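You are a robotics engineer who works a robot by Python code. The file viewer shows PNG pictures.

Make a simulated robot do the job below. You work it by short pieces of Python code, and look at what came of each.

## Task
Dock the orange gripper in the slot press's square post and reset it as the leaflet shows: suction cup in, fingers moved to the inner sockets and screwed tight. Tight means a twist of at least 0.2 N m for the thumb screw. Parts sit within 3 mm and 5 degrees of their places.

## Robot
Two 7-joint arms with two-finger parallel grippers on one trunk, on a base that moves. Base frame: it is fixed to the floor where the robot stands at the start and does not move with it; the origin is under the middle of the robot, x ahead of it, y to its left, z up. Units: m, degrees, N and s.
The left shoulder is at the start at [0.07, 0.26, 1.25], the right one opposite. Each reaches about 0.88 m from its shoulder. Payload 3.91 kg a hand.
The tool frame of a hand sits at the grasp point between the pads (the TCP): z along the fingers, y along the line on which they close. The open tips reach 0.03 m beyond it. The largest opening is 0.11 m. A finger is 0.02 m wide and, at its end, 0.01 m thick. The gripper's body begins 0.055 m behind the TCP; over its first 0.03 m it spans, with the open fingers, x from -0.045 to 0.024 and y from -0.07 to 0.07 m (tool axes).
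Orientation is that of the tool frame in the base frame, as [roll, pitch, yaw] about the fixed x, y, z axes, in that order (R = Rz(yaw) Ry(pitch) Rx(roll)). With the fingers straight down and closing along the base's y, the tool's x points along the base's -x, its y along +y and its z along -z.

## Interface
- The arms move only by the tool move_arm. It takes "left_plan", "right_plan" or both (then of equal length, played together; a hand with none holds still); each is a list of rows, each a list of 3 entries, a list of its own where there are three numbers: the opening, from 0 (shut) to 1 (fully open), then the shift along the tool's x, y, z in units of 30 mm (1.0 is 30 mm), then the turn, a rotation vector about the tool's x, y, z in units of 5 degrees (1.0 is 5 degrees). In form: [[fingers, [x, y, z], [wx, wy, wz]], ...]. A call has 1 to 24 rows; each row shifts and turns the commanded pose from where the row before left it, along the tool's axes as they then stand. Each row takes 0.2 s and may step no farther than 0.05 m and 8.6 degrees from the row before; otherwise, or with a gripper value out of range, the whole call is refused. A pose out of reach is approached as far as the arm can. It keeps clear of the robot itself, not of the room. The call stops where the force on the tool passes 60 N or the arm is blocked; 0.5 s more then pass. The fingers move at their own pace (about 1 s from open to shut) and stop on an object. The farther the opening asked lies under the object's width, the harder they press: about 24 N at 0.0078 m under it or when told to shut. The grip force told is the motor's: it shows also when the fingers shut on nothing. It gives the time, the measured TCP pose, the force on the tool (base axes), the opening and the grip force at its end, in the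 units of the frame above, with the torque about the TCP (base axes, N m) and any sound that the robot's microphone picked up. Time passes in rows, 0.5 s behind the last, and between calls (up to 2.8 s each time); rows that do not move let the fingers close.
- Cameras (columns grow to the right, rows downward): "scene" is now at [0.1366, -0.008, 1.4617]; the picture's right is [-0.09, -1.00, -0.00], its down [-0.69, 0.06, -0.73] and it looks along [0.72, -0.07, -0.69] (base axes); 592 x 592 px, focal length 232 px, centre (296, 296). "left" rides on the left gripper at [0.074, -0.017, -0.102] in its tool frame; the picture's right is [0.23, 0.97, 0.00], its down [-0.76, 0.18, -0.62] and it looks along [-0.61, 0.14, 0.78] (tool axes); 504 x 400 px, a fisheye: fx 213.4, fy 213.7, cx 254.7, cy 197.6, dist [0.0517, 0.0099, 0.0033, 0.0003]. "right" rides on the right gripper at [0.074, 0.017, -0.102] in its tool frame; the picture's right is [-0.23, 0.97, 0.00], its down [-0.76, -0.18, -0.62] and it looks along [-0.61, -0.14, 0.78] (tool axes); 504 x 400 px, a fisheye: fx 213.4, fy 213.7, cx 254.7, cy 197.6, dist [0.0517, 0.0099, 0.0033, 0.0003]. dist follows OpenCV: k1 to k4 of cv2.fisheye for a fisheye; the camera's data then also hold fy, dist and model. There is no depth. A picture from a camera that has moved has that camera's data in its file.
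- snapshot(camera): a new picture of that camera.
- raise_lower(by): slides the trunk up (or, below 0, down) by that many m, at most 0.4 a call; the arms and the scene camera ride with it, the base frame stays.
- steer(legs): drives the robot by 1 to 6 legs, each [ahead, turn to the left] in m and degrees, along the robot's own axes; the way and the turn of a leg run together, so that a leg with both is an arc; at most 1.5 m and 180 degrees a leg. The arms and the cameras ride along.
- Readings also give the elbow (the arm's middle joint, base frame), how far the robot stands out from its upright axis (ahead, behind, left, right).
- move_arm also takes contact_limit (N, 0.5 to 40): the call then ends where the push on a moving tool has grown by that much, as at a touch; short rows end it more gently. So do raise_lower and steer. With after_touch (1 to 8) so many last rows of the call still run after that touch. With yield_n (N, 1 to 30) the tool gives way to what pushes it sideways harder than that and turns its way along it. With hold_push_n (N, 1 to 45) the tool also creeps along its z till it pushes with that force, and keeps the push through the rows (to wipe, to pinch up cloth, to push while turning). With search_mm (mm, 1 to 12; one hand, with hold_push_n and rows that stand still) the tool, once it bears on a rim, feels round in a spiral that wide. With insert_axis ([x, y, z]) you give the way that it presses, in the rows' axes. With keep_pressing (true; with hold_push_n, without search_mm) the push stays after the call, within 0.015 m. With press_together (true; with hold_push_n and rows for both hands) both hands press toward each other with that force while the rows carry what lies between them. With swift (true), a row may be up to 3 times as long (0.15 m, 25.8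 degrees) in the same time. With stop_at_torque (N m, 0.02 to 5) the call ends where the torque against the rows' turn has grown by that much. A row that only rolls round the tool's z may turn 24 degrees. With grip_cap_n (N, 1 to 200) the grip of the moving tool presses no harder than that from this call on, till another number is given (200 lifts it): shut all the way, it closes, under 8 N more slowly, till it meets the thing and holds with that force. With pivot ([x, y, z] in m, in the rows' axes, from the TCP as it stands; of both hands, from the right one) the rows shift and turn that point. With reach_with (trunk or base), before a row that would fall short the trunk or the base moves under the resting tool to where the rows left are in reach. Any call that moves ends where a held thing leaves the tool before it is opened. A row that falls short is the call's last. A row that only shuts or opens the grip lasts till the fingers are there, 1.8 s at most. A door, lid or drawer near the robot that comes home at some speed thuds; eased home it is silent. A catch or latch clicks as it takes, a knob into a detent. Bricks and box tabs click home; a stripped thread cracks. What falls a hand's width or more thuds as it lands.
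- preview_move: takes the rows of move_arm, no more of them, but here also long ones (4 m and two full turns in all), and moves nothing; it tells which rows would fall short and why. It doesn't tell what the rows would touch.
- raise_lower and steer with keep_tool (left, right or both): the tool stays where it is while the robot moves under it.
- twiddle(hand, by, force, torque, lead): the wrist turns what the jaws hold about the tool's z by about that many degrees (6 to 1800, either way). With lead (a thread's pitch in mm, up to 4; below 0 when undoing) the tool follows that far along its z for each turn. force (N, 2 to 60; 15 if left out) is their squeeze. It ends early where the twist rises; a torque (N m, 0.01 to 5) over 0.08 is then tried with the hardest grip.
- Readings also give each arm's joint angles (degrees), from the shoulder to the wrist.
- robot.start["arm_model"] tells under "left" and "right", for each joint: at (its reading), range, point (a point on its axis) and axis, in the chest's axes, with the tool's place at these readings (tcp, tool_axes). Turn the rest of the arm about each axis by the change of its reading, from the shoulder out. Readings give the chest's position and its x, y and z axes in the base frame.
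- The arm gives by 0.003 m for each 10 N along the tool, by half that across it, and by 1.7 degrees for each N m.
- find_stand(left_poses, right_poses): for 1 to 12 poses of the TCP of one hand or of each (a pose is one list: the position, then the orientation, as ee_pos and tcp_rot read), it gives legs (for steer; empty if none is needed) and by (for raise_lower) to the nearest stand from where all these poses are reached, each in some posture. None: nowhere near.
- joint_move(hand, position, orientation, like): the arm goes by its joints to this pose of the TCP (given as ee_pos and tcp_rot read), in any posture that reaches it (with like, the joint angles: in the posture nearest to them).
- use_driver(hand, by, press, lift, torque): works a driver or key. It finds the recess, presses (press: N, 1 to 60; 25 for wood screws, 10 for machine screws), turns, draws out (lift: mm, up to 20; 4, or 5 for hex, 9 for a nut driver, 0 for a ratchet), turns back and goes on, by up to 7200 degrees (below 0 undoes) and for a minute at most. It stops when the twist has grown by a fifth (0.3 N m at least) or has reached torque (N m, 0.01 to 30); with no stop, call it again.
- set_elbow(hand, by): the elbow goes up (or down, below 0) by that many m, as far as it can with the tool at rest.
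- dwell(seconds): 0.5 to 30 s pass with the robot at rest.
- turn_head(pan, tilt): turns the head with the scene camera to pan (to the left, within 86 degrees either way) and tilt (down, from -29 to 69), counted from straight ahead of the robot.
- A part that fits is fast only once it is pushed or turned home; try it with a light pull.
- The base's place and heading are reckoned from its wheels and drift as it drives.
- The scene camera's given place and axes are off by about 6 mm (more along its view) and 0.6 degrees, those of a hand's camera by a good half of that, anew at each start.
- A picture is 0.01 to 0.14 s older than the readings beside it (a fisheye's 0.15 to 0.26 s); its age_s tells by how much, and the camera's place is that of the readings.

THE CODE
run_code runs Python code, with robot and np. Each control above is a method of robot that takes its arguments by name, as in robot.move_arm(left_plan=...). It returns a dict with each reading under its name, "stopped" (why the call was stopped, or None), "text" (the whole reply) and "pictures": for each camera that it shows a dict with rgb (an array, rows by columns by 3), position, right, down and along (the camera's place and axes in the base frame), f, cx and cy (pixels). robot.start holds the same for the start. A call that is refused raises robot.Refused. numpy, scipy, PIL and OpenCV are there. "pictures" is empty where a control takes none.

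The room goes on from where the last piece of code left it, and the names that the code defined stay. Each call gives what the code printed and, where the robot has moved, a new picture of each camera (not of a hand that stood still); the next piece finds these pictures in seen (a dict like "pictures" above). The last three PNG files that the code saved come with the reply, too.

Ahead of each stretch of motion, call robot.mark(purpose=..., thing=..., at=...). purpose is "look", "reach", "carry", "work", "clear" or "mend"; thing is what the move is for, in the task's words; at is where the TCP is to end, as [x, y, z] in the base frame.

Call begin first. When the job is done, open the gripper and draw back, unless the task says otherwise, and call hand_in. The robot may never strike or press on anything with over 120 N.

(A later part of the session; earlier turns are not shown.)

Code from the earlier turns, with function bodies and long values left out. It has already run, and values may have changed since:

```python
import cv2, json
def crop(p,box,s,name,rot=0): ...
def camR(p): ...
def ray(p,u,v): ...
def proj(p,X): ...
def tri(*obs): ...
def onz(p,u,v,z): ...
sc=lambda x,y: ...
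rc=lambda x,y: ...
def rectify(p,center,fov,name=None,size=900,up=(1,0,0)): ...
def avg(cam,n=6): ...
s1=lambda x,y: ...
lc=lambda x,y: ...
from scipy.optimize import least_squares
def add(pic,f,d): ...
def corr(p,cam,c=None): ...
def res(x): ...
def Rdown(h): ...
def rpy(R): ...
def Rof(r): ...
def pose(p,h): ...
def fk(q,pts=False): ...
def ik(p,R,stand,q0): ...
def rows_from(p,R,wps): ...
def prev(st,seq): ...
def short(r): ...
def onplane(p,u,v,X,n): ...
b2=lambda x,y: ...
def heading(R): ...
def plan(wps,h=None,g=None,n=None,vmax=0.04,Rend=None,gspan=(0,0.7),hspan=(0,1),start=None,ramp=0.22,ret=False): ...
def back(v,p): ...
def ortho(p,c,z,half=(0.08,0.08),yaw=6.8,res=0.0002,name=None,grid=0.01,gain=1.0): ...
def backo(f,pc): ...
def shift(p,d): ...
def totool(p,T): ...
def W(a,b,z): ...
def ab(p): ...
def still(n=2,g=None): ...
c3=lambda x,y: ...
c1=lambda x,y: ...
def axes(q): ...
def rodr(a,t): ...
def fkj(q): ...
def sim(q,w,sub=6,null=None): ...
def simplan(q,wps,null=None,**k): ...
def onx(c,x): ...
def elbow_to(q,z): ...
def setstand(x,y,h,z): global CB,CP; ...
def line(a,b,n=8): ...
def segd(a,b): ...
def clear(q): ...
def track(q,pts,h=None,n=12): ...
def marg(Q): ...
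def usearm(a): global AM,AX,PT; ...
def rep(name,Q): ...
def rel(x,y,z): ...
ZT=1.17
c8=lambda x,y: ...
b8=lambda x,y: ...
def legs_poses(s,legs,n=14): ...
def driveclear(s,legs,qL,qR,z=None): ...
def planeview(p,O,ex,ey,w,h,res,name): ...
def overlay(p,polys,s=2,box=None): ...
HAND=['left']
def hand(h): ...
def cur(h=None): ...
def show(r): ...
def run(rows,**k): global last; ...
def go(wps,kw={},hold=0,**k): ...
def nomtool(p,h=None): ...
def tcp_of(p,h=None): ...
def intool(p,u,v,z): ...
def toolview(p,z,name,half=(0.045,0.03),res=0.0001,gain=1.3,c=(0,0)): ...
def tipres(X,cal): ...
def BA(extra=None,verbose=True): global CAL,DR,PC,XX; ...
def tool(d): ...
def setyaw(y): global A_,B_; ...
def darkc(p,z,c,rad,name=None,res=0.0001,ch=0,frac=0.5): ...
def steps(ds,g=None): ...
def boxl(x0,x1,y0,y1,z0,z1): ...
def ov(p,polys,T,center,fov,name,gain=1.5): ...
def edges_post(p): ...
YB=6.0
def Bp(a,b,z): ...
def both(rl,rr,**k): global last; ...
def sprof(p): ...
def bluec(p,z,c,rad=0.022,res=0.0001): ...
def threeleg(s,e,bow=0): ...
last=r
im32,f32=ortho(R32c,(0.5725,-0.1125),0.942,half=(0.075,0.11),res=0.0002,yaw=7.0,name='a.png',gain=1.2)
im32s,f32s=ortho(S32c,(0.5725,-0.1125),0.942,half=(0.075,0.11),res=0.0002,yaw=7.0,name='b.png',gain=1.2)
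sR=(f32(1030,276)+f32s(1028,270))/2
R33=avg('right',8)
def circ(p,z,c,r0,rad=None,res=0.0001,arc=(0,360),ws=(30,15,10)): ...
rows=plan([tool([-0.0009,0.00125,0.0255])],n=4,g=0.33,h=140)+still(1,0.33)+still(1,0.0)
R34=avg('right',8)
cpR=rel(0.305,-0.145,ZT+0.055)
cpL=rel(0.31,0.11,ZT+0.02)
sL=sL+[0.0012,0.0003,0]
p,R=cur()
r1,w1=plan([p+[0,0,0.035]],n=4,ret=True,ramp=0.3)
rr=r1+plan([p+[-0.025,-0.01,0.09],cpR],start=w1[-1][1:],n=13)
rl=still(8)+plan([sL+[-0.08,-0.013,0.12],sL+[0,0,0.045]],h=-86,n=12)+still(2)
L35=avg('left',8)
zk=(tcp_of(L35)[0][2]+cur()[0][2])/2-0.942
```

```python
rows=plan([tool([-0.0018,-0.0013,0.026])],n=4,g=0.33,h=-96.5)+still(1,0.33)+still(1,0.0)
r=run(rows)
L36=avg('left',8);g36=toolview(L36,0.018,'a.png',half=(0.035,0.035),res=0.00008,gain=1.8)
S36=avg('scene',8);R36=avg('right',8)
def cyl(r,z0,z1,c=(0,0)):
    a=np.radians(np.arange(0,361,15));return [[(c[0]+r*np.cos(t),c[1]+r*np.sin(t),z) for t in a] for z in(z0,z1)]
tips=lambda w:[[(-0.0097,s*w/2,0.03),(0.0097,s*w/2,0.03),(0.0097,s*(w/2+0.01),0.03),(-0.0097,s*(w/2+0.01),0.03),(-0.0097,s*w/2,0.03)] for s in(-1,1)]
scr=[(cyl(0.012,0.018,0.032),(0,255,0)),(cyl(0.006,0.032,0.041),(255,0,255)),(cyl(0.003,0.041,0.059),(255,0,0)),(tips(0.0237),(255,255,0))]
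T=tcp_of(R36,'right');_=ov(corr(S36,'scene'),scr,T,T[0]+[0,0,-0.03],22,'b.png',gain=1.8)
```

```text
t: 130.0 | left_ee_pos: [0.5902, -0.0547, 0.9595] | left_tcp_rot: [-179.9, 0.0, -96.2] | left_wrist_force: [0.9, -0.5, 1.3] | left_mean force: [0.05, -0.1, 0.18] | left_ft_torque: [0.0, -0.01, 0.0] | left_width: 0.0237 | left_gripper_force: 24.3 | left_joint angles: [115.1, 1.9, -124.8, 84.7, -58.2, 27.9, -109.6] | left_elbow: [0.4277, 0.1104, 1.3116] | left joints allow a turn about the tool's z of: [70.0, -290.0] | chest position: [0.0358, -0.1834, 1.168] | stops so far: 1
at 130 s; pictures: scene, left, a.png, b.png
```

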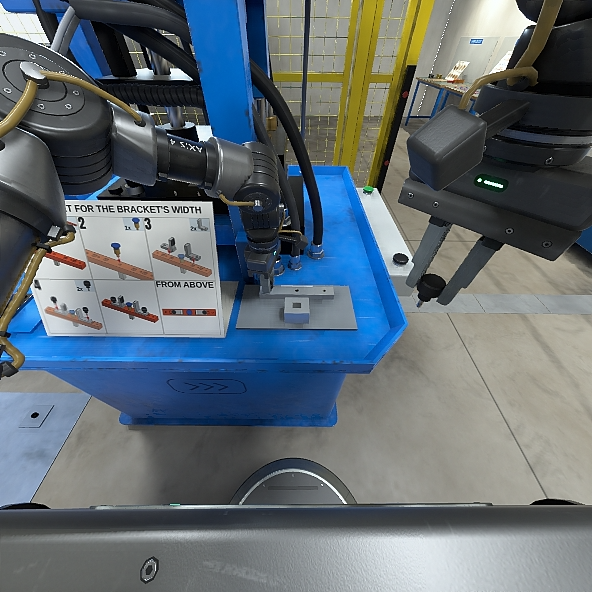

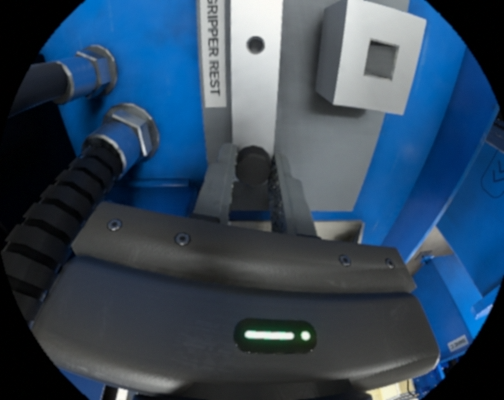

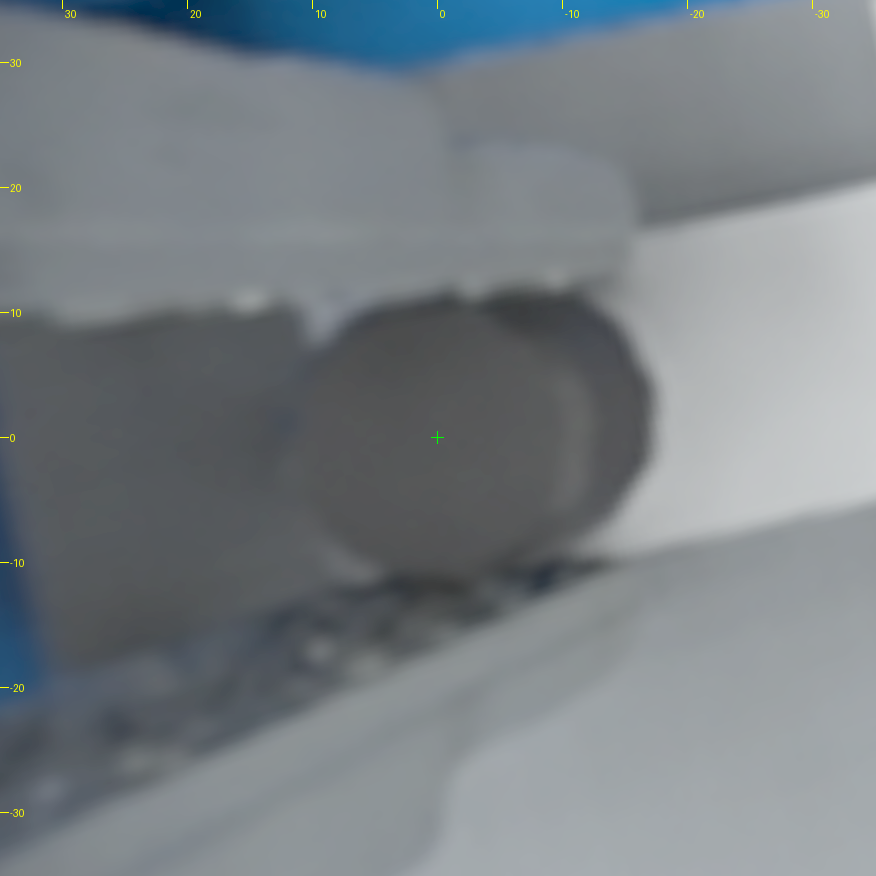

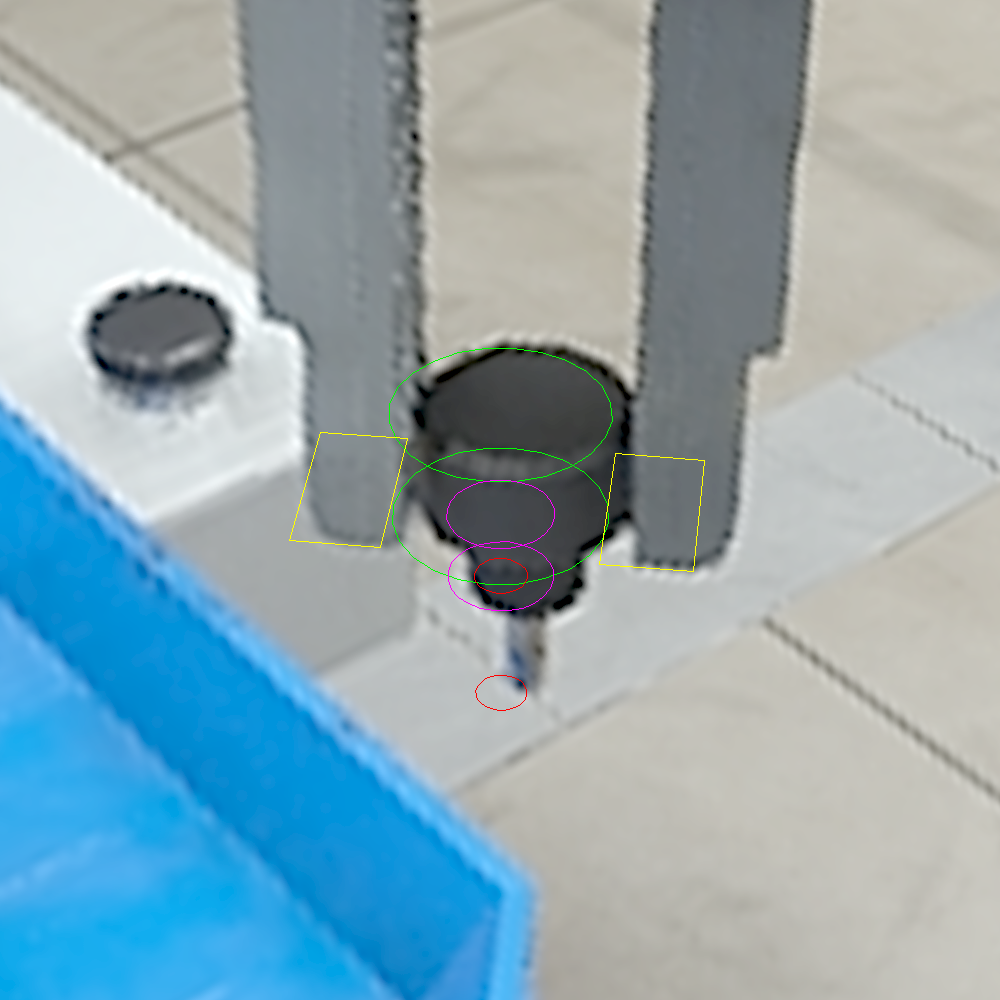

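```python
robot.mark(purpose="carry",thing="thumb screws",at=[float(v) for v in cpL])
p,R=cur()
r1,w1=plan([p+[0,0,0.032]],n=4,ret=True,ramp=0.3)
rows=r1+plan([p+[-0.03,-0.006,0.08],p+[-0.1,-0.015,0.14],cpL],start=w1[-1][1:],n=11)
t=robot.preview_move(left_plan=rows)['text'];print(t)
if 'every' in t: r=run(rows)
qL=np.array(last['left_joint angles']);qR=np.array(last['right_joint angles']);print(last['stands out'])
sA=(0.043,-0.174,7.6)
for e in [(-0.02,0.595,7),(-0.035,0.595,7)]:
  for bow in(0,10,16,22):
    legs=threeleg(sA,e,bow);usearm('right');c=[]
    for ps in legs_poses(sA,legs): setstand(*ps,ZT);c.append(clear(qR))
    print(legs,driveclear(sA,legs,qL,qR)[0],int(np.argmin(c)),min(p_[0] for p_ in legs_poses(sA,legs)).round(3))
```

```text
every row is in reach
t: 133.4 | left_ee_pos: [0.3326, -0.0391, 1.1917] | left_tcp_rot: [-179.9, 0.0, -96.2] | left_wrist_force: [0.2, 0.1, -1.4] | left_ft_torque: [-0.01, -0.01, -0.01] | left_width: 0.0237 | left_gripper_force: 24.0 | left_joint angles: [147.4, 21.5, -94.2, 129.1, -62.9, 50.9, -74.0] | left_elbow: [0.2606, 0.2135, 1.4742] | left joints allow a turn about the tool's z of: [90.0, -240.0] | chest position: [0.0359, -0.1833, 1.1677] | stops so far: 1
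[0.371, 0.284, 0.435, 0.464]
[[0, 87.1], [0.772, 0], [0, -87.7]] [np.float64(0.216), np.float64(0.037)] 17 -0.02
[[0, 97.1], [0.776, -20], [0, -77.7]] [np.float64(0.221), np.float64(0.041)] 35 -0.03
[[0, 103.1], [0.782, -32], [0, -71.7]] [np.float64(0.224), np.float64(0.043)] 35 -0.047
[[0, 109.1], [0.791, -44], [0, -65.7]] [np.float64(0.227), np.float64(0.041)] 34 -0.066
[[0, 88.2], [0.773, 0], [0, -88.8]] [np.float64(0.217), np.float64(0.046)] 17 -0.035
[[0, 98.2], [0.777, -20], [0, -78.8]] [np.float64(0.222), np.float64(0.054)] 35 -0.041
[[0, 104.2], [0.783, -32], [0, -72.8]] [np.float64(0.225), np.float64(0.055)] 35 -0.057
[[0, 110.2], [0.792, -44], [0, -66.8]] [np.float64(0.228), np.float64(0.054)] 34 -0.076
at 133 s; pictures: scene, left
```

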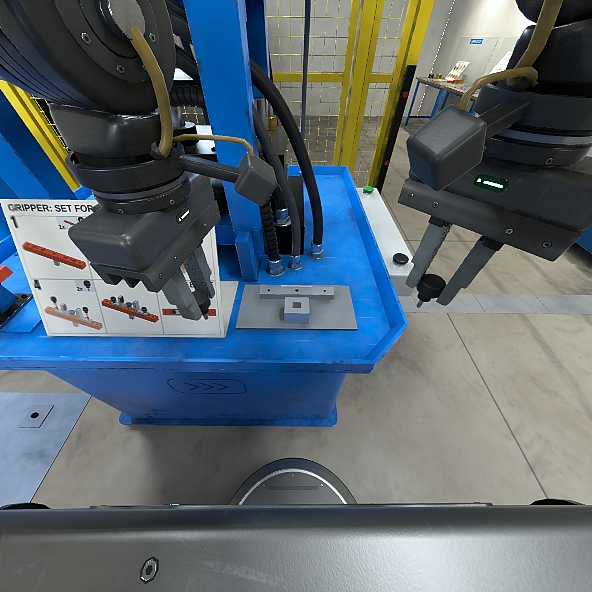

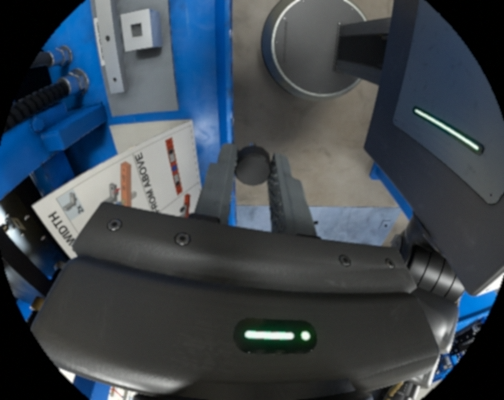

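```python
robot.mark(purpose="carry",thing="thumb screws",at=[0.468,0.555,1.095])
r=robot.steer(legs=[[0,98.5],[0.785,-20],[0,-79.0]]);last=r;print(r['text'])
L37=avg('left',8);R37=avg('right',8);S37=avg('scene',6);R37c=corr(R37,'right');L37c=corr(L37,'left');S37c=corr(S37,'scene')
Cg=np.array([0.4604,0.634,1.0375])
_,f37=ortho(R37c,Cg,1.0375,half=(0.05,0.15),res=0.00025,yaw=YB,name='a.png')
_,f37s=ortho(S37c,Cg,1.0375,half=(0.05,0.15),res=0.00025,yaw=YB,name='b.png')
_,f37l=ortho(L37c,Cg,1.0375,half=(0.05,0.15),res=0.00025,yaw=YB,name='c.png')
```

```text
t: 145.2
left_ee_pos: [0.2778, 0.7383, 1.1909]
left_tcp_rot: [-179.9, -0.2, -98.0]
left_wrist_force: [0.7, 0.5, 0.1]
left_ft_torque: [0.03, 0.0, 0.03]
left_width: 0.0237
left_gripper_force: 23.8
left_joint angles: [147.3, 21.4, -94.1, 129.2, -62.9, 50.9, -73.8]
left_elbow: [0.2168, 0.9921, 1.4711]
right_ee_pos: [0.2933, 0.4852, 1.2254]
right_tcp_rot: [-179.9, -0.2, 138.3]
right_wrist_force: [-0.7, 0.0, 0.1]
right_ft_torque: [0.04, -0.02, 0.0]
right_width: 0.0237
right_gripper_force: 24.2
right_joint angles: [152.5, 26.5, -95.0, 127.8, -67.2, 57.7, -112.4]
right_elbow: [0.2462, 0.2198, 1.4777]
trunk travel left (down, up): [-0.677, 0.263]
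robot x, y, heading: [-0.0204, 0.604, 4.5]
stands out: [0.371, 0.284, 0.435, 0.464]
chest position: [-0.0234, 0.6044, 1.1662]
chest axes: [[0.9967, 0.0809, -0.0001], [-0.0809, 0.9967, -0.0004], [0.0, 0.0004, 1.0]]
head pan, tilt: [0.0, 48.0]
stops so far: 1
at 145 s; pictures: scene, right, left, a.png, b.png, c.png
```

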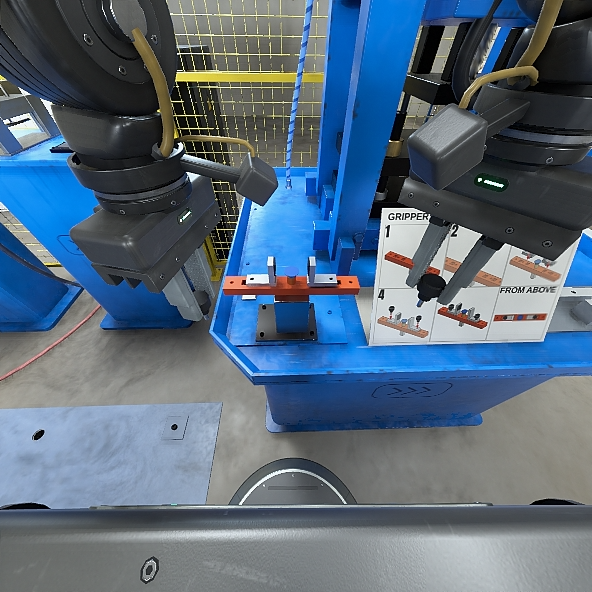

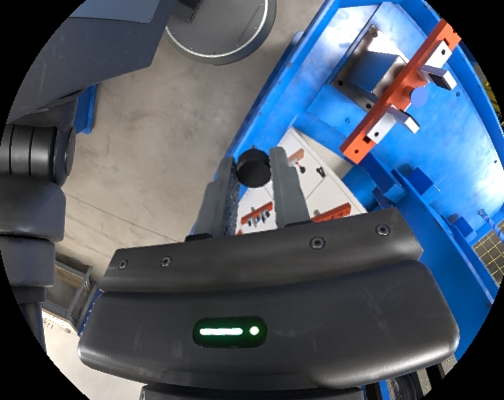

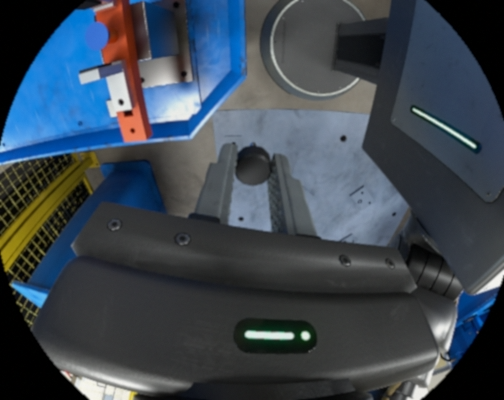

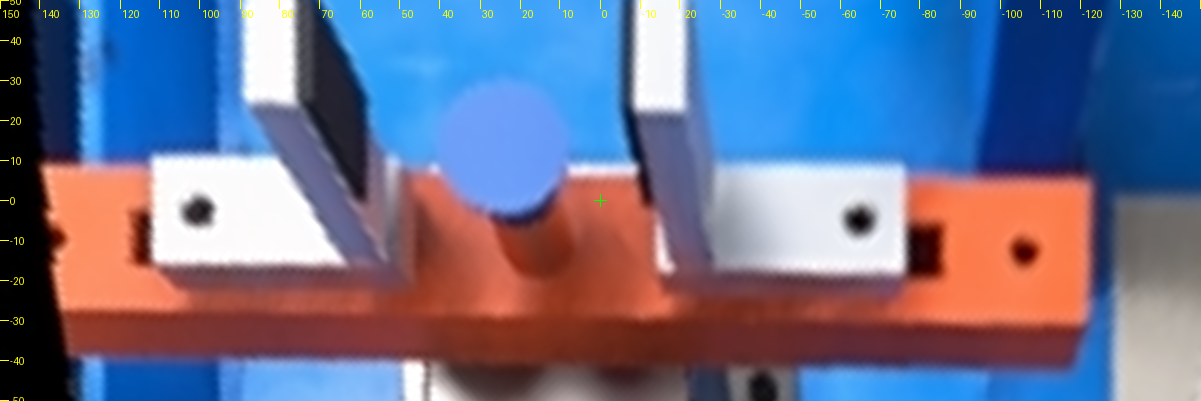

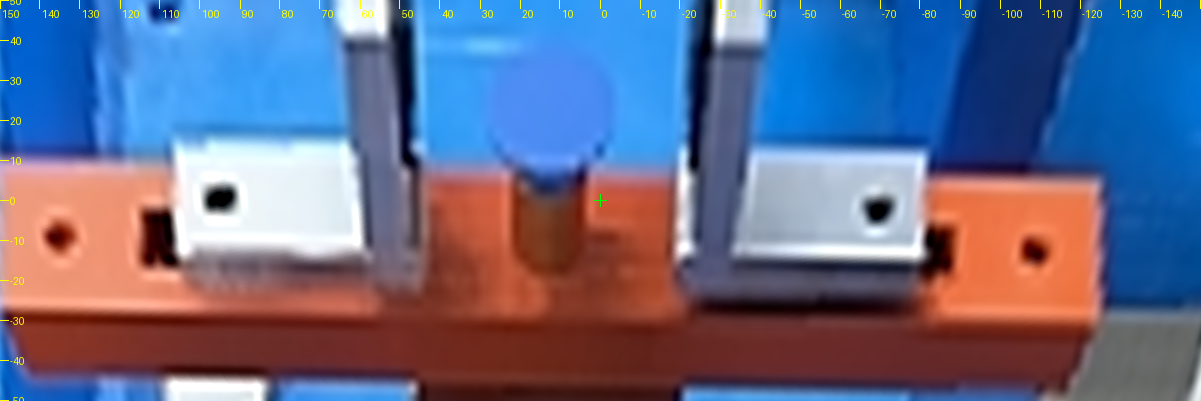

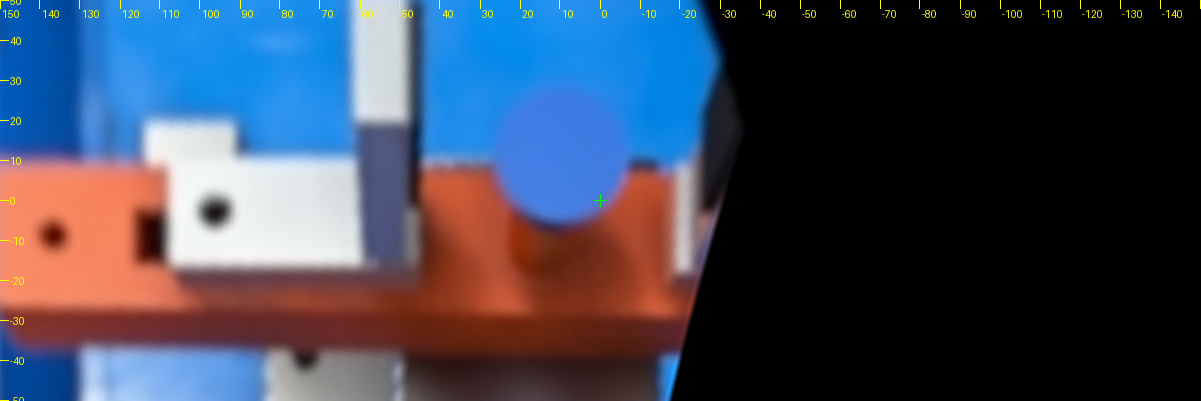

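```python
C0=f37(538.5,243.5);YB=5.1;setyaw(YB);print(C0)
hand('right')
robot.mark(purpose="carry",thing="right thumb screw",at=[float(v) for v in Bp(0,-0.0795,0.057)])
r=go([Bp(-0.03,-0.088,0.115),Bp(0,-0.0795,0.085)],h=138,hold=2,n=9)
R38=avg('right',8);S38=avg('scene',6);zf=(tcp_of(R38)[0][2]+cur()[0][2])/2-1.0375-0.0095;print(zf)
g38=toolview(R38,zf,'a.png',half=(0.04,0.05),res=0.0001,gain=1.3)
_=toolview(R38,0.057,'b.png',half=(0.02,0.025),res=0.00005,gain=1.3);_=toolview(R36,0.057,'c.png',half=(0.02,0.025),res=0.00005,gain=1.3)
```

```text
[0.44797745 0.64815403 1.0375    ]
t: 147.6 | right_ee_pos: [0.4558, 0.5685, 1.1236] | right_tcp_rot: [179.9, 0.2, 137.8] | right_wrist_force: [0.5, -1.0, -0.2] | right_mean force: [-0.24, -0.12, -0.31] | right_ft_torque: [-0.01, -0.03, -0.03] | right_width: 0.0237 | right_gripper_force: 24.1 | right_joint angles: [134.5, 9.1, -112.4, 101.6, -66.6, 39.9, -131.1] | right_elbow: [0.3502, 0.3435, 1.4252] | right joints allow a turn about the tool's z of: [300.0, -50.0] | chest position: [-0.0232, 0.6041, 1.1662] | stops so far: 1
0.07666099522209897
at 148 s; pictures: scene, right, a.png, b.png, c.png
```

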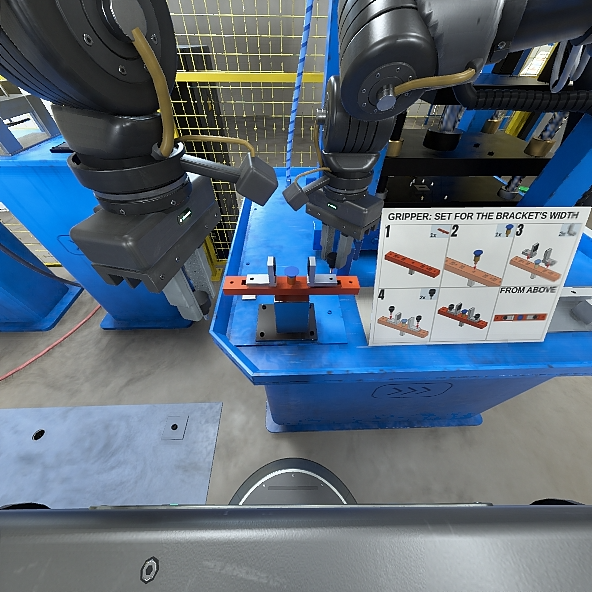

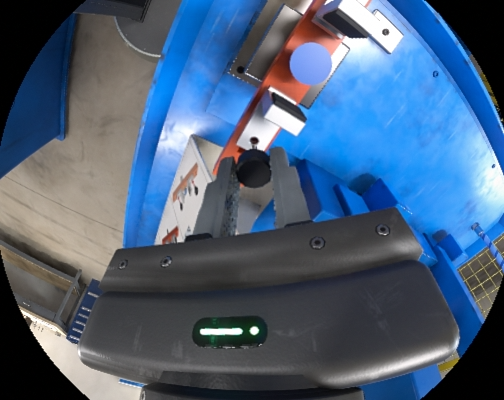

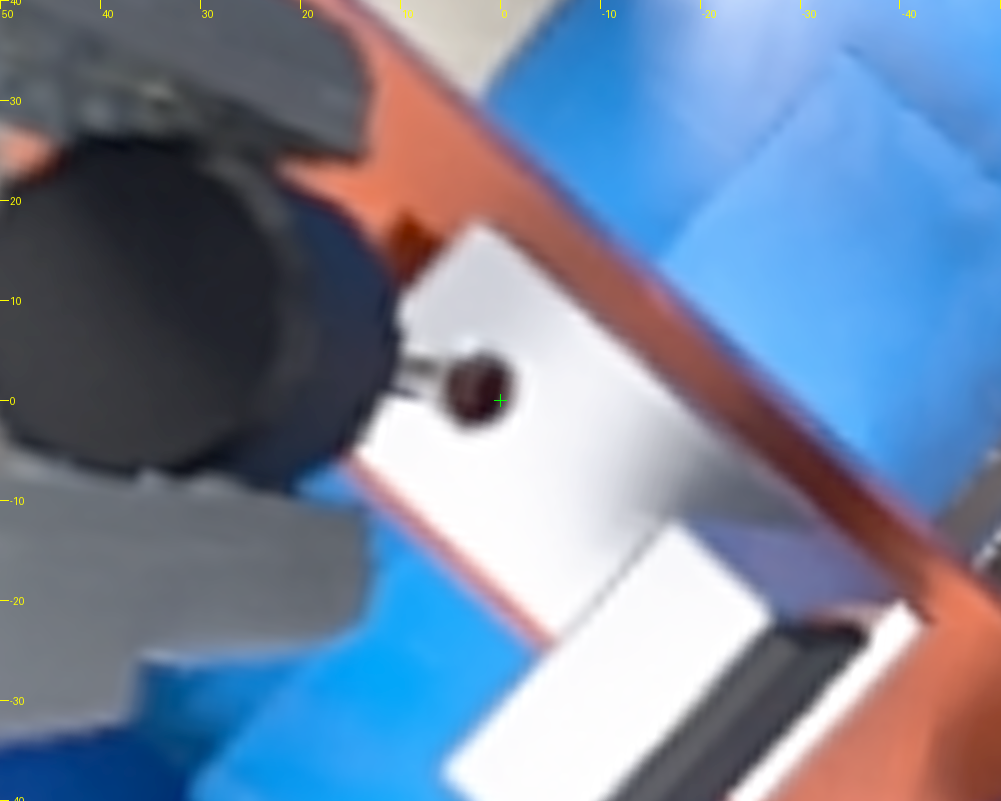

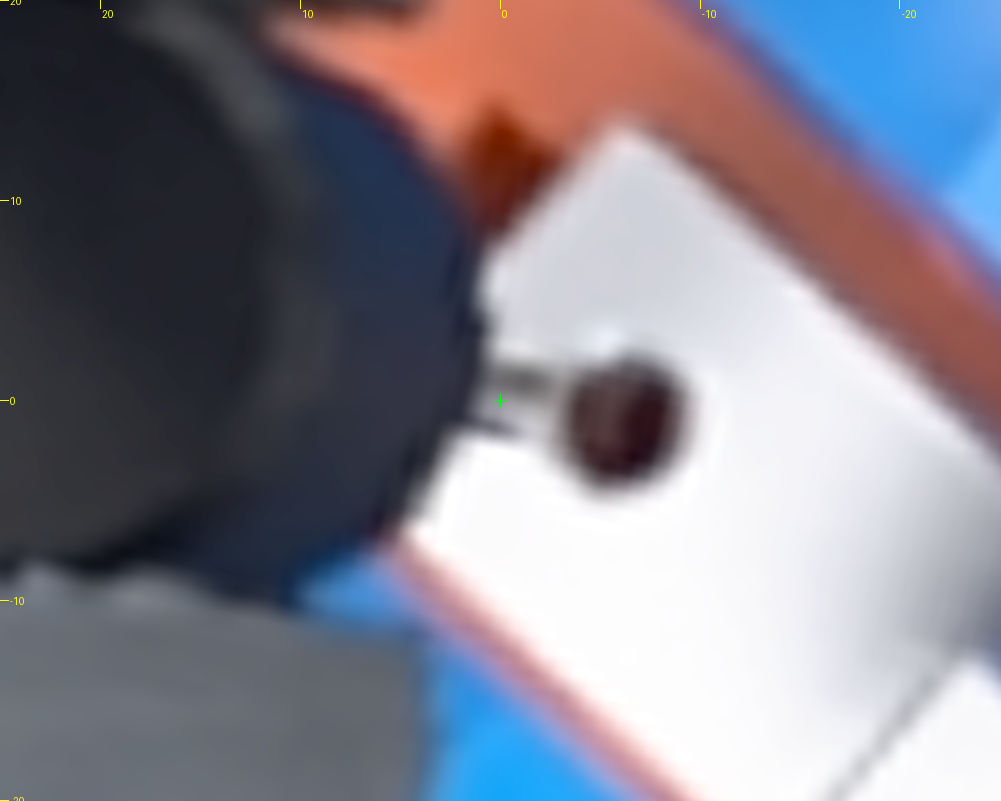

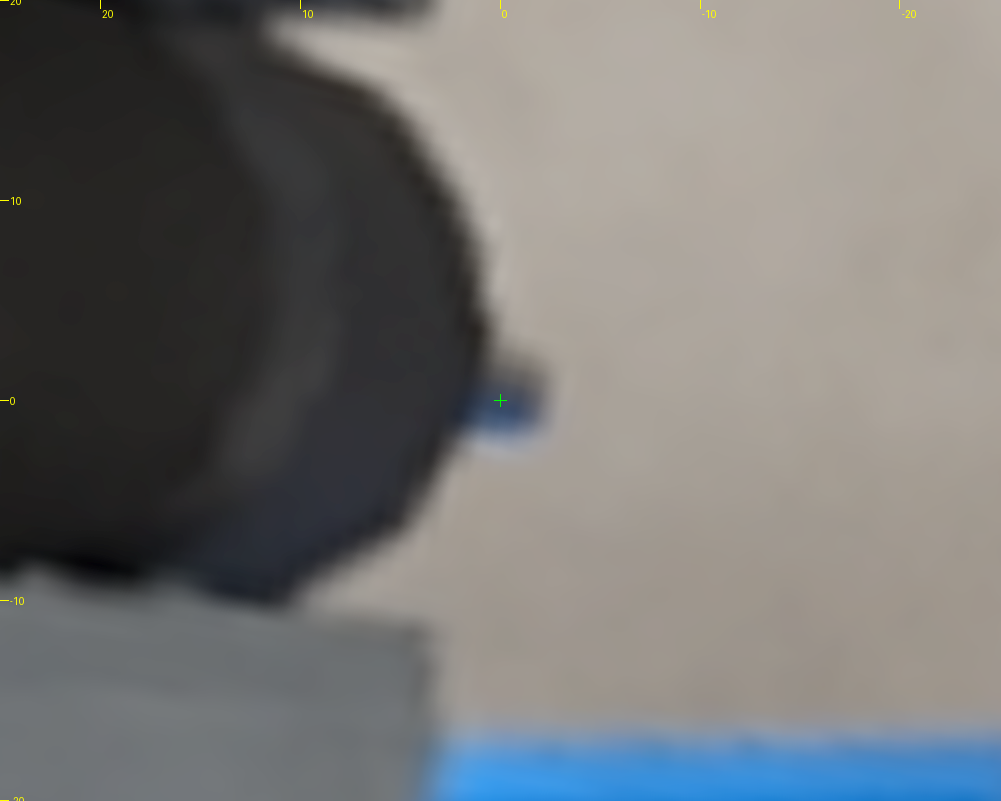

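```python
for z in(0.0757,0.0767,0.0777):
    c=bluec(R38,z-0.0215,(0.056,0.053));u=g38(476,390);h=intool(R38,u[1],u[2],z);print(z,c,h.round(5),np.linalg.norm(c[:2]-h[:2]))
r=run(steps([(-0.00135,-0.0004,0.005)]*2+[(0,0,0.005)]+[(0,0,0.003)]*8),contact_limit=5)
R39=avg('right',8);S39=avg('scene',6);print(tcp_of(R39)[0])
crop(S39,(280,215,380,305),10,'a.png');zf=(tcp_of(R39)[0][2]+cur()[0][2])/2-1.047
g39=toolview(R39,zf,'b.png',half=(0.04,0.05),res=0.0001,gain=1.3);print(zf,bluec(R39,zf-0.0215,(0.058,0.054)))
```

```text
0.0757 [0.05667 0.05279 0.02988] [-0.00199 -0.0009   0.0757 ] 0.07951730969037765
0.0767 [0.05655 0.053   0.03008] [-0.00242 -0.001    0.0767 ] 0.07995953969295742
0.0777 [0.05644 0.05323 0.03024] [-0.00284 -0.00111  0.0777 ] 0.08042266444519258
t: 150.0 | right_ee_pos: [0.4578, 0.5659, 1.0952] | right_tcp_rot: [179.7, 0.1, 137.9] | right_wrist_force: [1.3, 0.0, 1.3] | right_ft_torque: [0.09, -0.09, 0.0] | right_width: 0.0237 | right_gripper_force: 24.1 | right_joint angles: [131.4, 9.7, -112.6, 104.0, -65.3, 35.7, -129.2] | right_elbow: [0.3613, 0.3396, 1.4077] | right joints allow a turn about the tool's z of: [300.0, -50.0] | chest position: [-0.0234, 0.6039, 1.1661] | stops so far: 1 | stopped in row 9 (right hand): the force on the tool changed by as much as was asked; the commanded pose now lies on the row's line, as far along as the tool got
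[0.45658848 0.56714855 1.09500011]
0.04810005403575368 [0.05859 0.05359 0.02998]
at 150 s; pictures: scene, right, a.png, b.png
```

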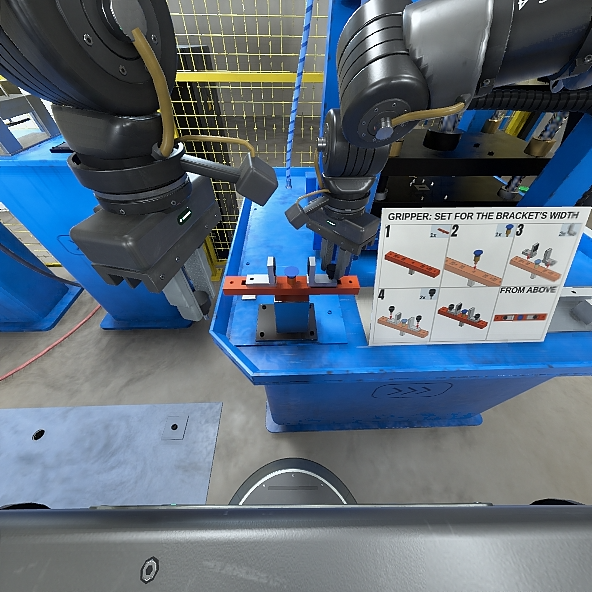

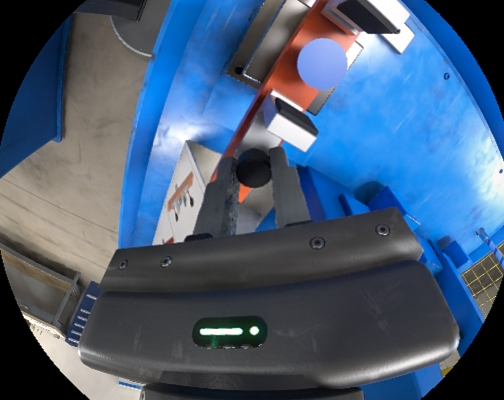

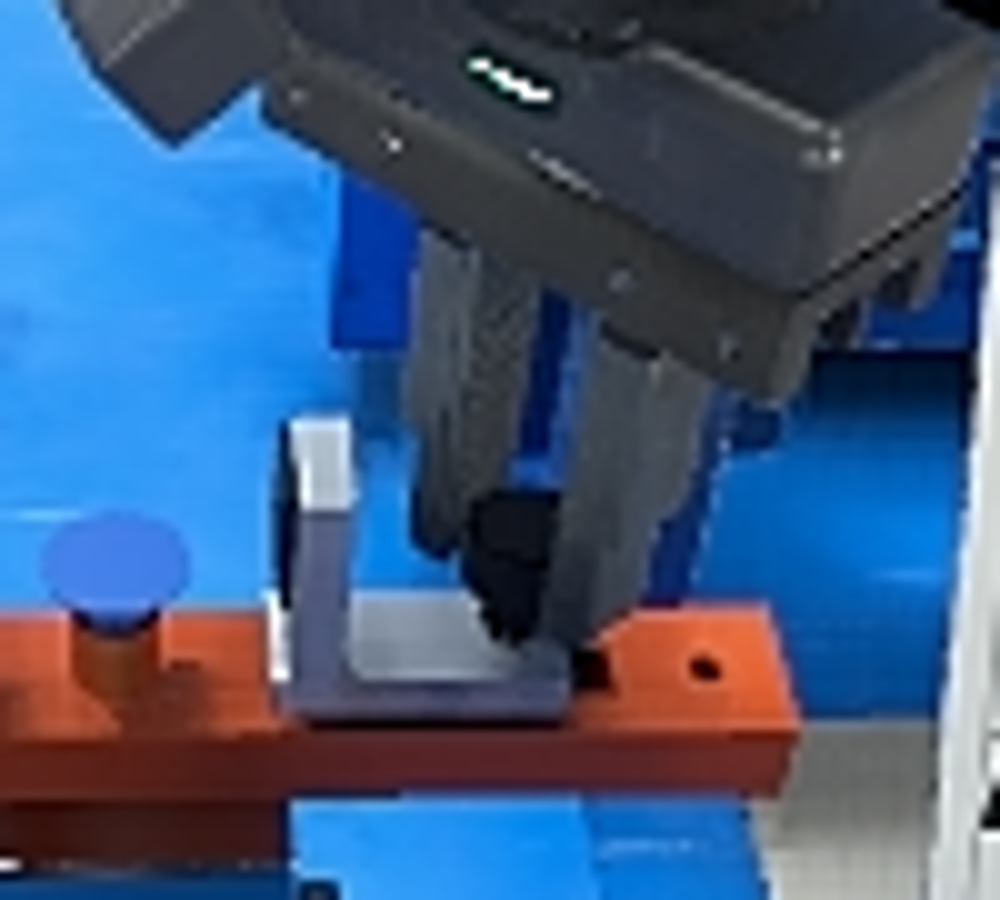

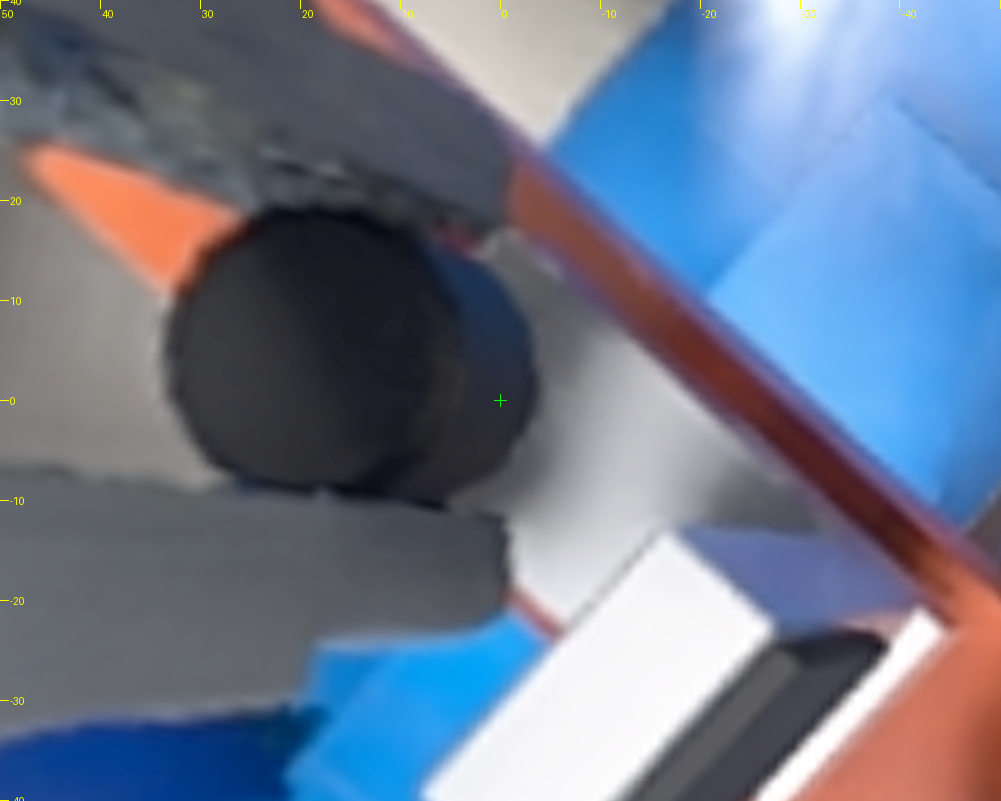

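```python
robot.mark(purpose="work",thing="right thumb screw",at=[float(v) for v in Bp(0,-0.0795,0.051)])
rows=[[0.0,[0,0,0],[0,0,a/5]] for a in [10]+[20]*8+[10]]
print(robot.preview_move(right_plan=rows)['text'])
r=run(rows+still(2),hold_push_n=4,stop_at_torque=0.15)
R40=avg('right',8);S40=avg('scene',6);print(tcp_of(R40)[0])
crop(S40,(280,215,380,305),10,'a.png');g40=toolview(R40,0.048,'b.png',half=(0.04,0.05),res=0.0001,gain=1.3)
```

```text
every row is in reach
t: 152.6 | right_ee_pos: [0.4555, 0.5661, 1.0954] | right_tcp_rot: [179.8, -0.1, -42.1] | right_wrist_force: [0.6, -0.5, 2.6] | right_mean force: [0.41, -0.49, 3.89] | right_ft_torque: [0.02, -0.02, 0.01] | right_width: 0.0237 | right_gripper_force: 24.1 | right_joint angles: [120.5, 11.5, -95.7, 101.0, -84.9, 29.5, 46.1] | right_elbow: [0.3964, 0.3313, 1.3551] | right joints allow a turn about the tool's z of: [120.0, -230.0] | chest position: [-0.0235, 0.604, 1.1662] | stops so far: 1
[0.45589141 0.56841884 1.09395947]
at 153 s; pictures: scene, right, a.png, b.png
```

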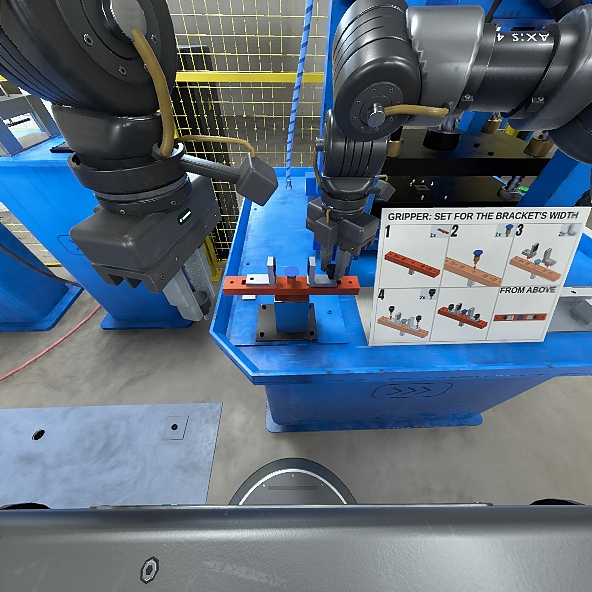

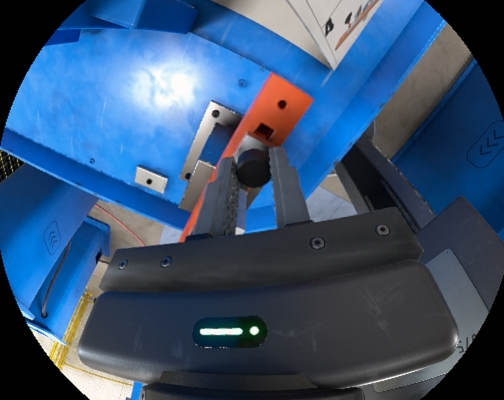

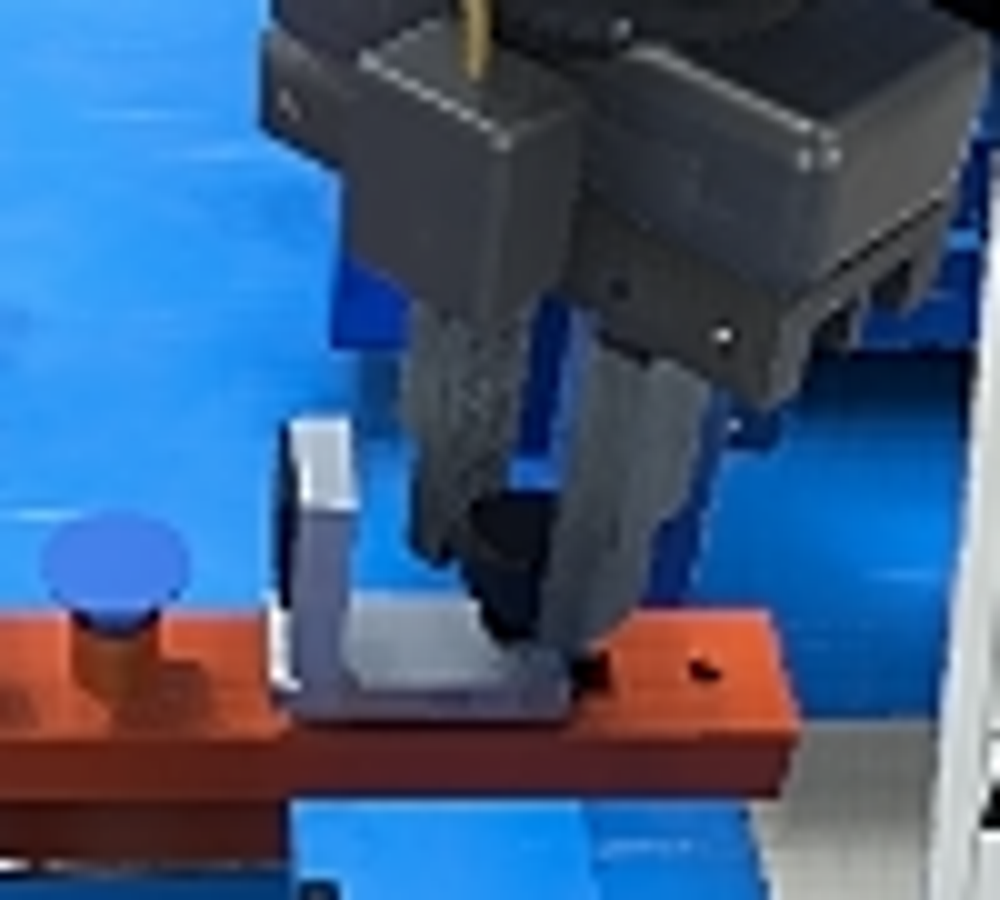

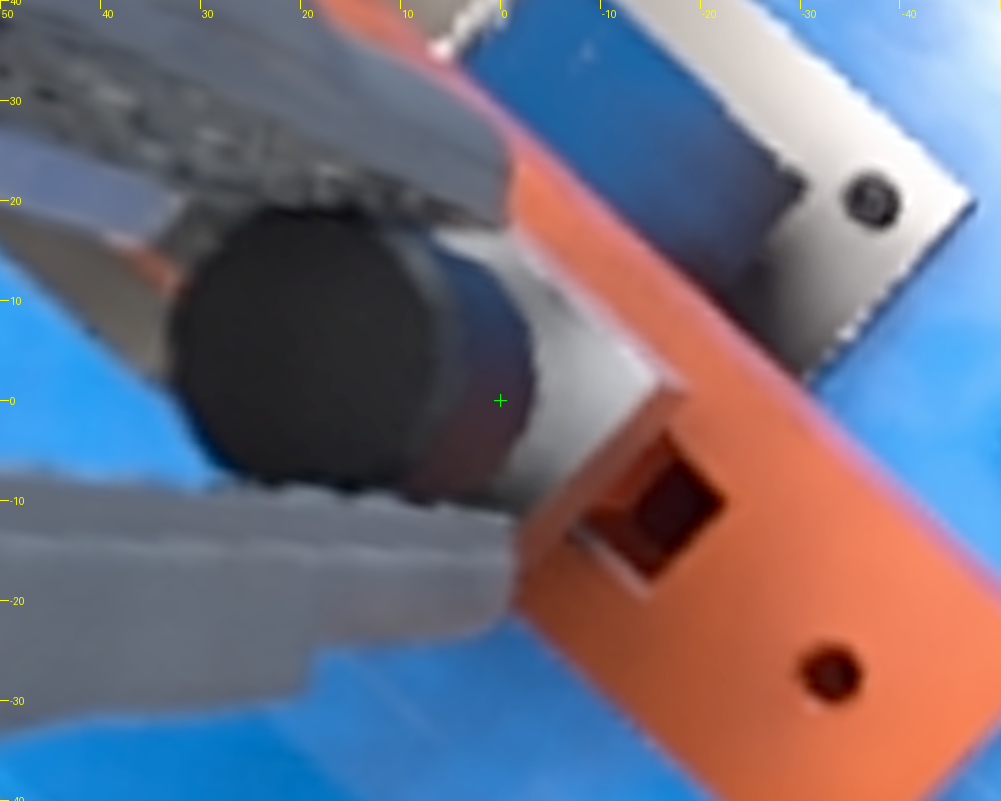

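```python
r=run(steps([(0,0,-0.0014),(0,0,-0.0012)])+still(4))
R41=avg('right',8)
for p in(R40,R41): print(darkc(p,0.057,(0.0305,0.028),0.006))
```

```text
t: 153.9 | right_ee_pos: [0.4561, 0.567, 1.0945] | right_tcp_rot: [179.7, -0.1, -41.9] | right_wrist_force: [-0.3, 0.7, -3.7] | right_mean force: [-0.29, 0.77, -4.13] | right_ft_torque: [-0.08, -0.01, 0.02] | right_width: 0.0237 | right_gripper_force: 24.5 | right_joint angles: [122.8, 11.2, -99.2, 101.3, -81.4, 31.1, 46.3] | right_elbow: [0.389, 0.3311, 1.3664] | right joints allow a turn about the tool's z of: [120.0, -230.0] | chest position: [-0.023, 0.6041, 1.1659] | stops so far: 1
(array([0.03052, 0.02798, 0.057  ]), array([0.0071, 0.0064]))
(array([0.03076, 0.02746, 0.057  ]), array([0.0071, 0.0065]))
at 154 s; pictures: scene
```

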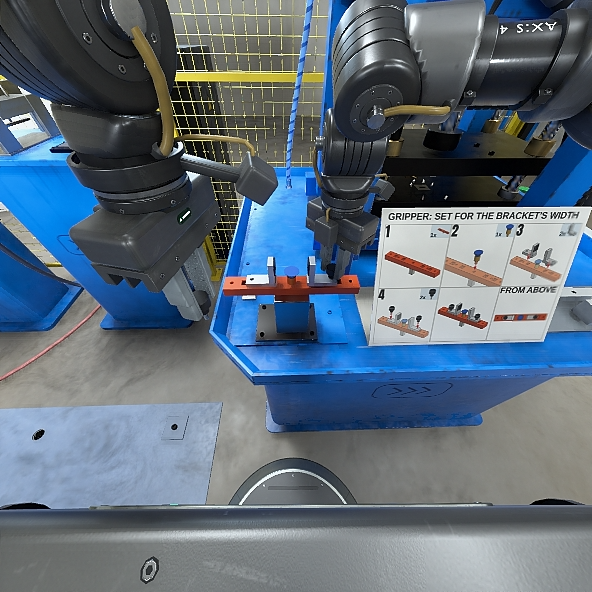

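```python
r=run(steps([(0,0,0.0014)]))
r=robot.twiddle(hand='right',by=1800,force=20,torque=0.3,lead=1.0);last=r;show(r);print(r['stopped'])
R42=avg('right',8);S42=avg('scene',6);print(tcp_of(R42)[0])
crop(S42,(280,215,380,305),10,'a.png');g42=toolview(R42,0.018,'b.png',half=(0.04,0.05),res=0.0001,gain=1.6)
```

```text
t: 154.5 | right_ee_pos: [0.4561, 0.5659, 1.095] | right_tcp_rot: [179.8, 0.0, -42.0] | right_wrist_force: [0.9, 0.0, -0.6] | right_ft_torque: [-0.06, 0.01, -0.02] | right_width: 0.0237 | right_gripper_force: 24.1 | right_joint angles: [123.7, 11.2, -100.7, 101.8, -79.4, 31.6, 47.0] | right_elbow: [0.3881, 0.3334, 1.3713] | right joints allow a turn about the tool's z of: [120.0, -230.0] | chest position: [-0.0234, 0.6041, 1.1666] | stops so far: 1
t: 212.0 | right_ee_pos: [0.4567, 0.5655, 1.0883] | right_tcp_rot: [179.5, -0.4, -142.7] | right_wrist_force: [0.2, 0.2, 0.8] | right_mean force: [-0.43, 1.27, -0.08] | right_ft_torque: [0.01, 0.01, -0.03] | right_width: 0.0378 | right_gripper_force: 0.1 | right_joint angles: [119.6, 12.0, -95.5, 101.4, -84.8, 29.1, 146.6] | right_elbow: [0.3972, 0.3301, 1.347] | chest position: [-0.0218, 0.6035, 1.167] | stops so far: 1 | fingers rolled: 1540.0 | strokes: 10
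None
[0.45545902 0.56511818 1.08779753]
at 212 s; pictures: scene, right, a.png, b.png
```

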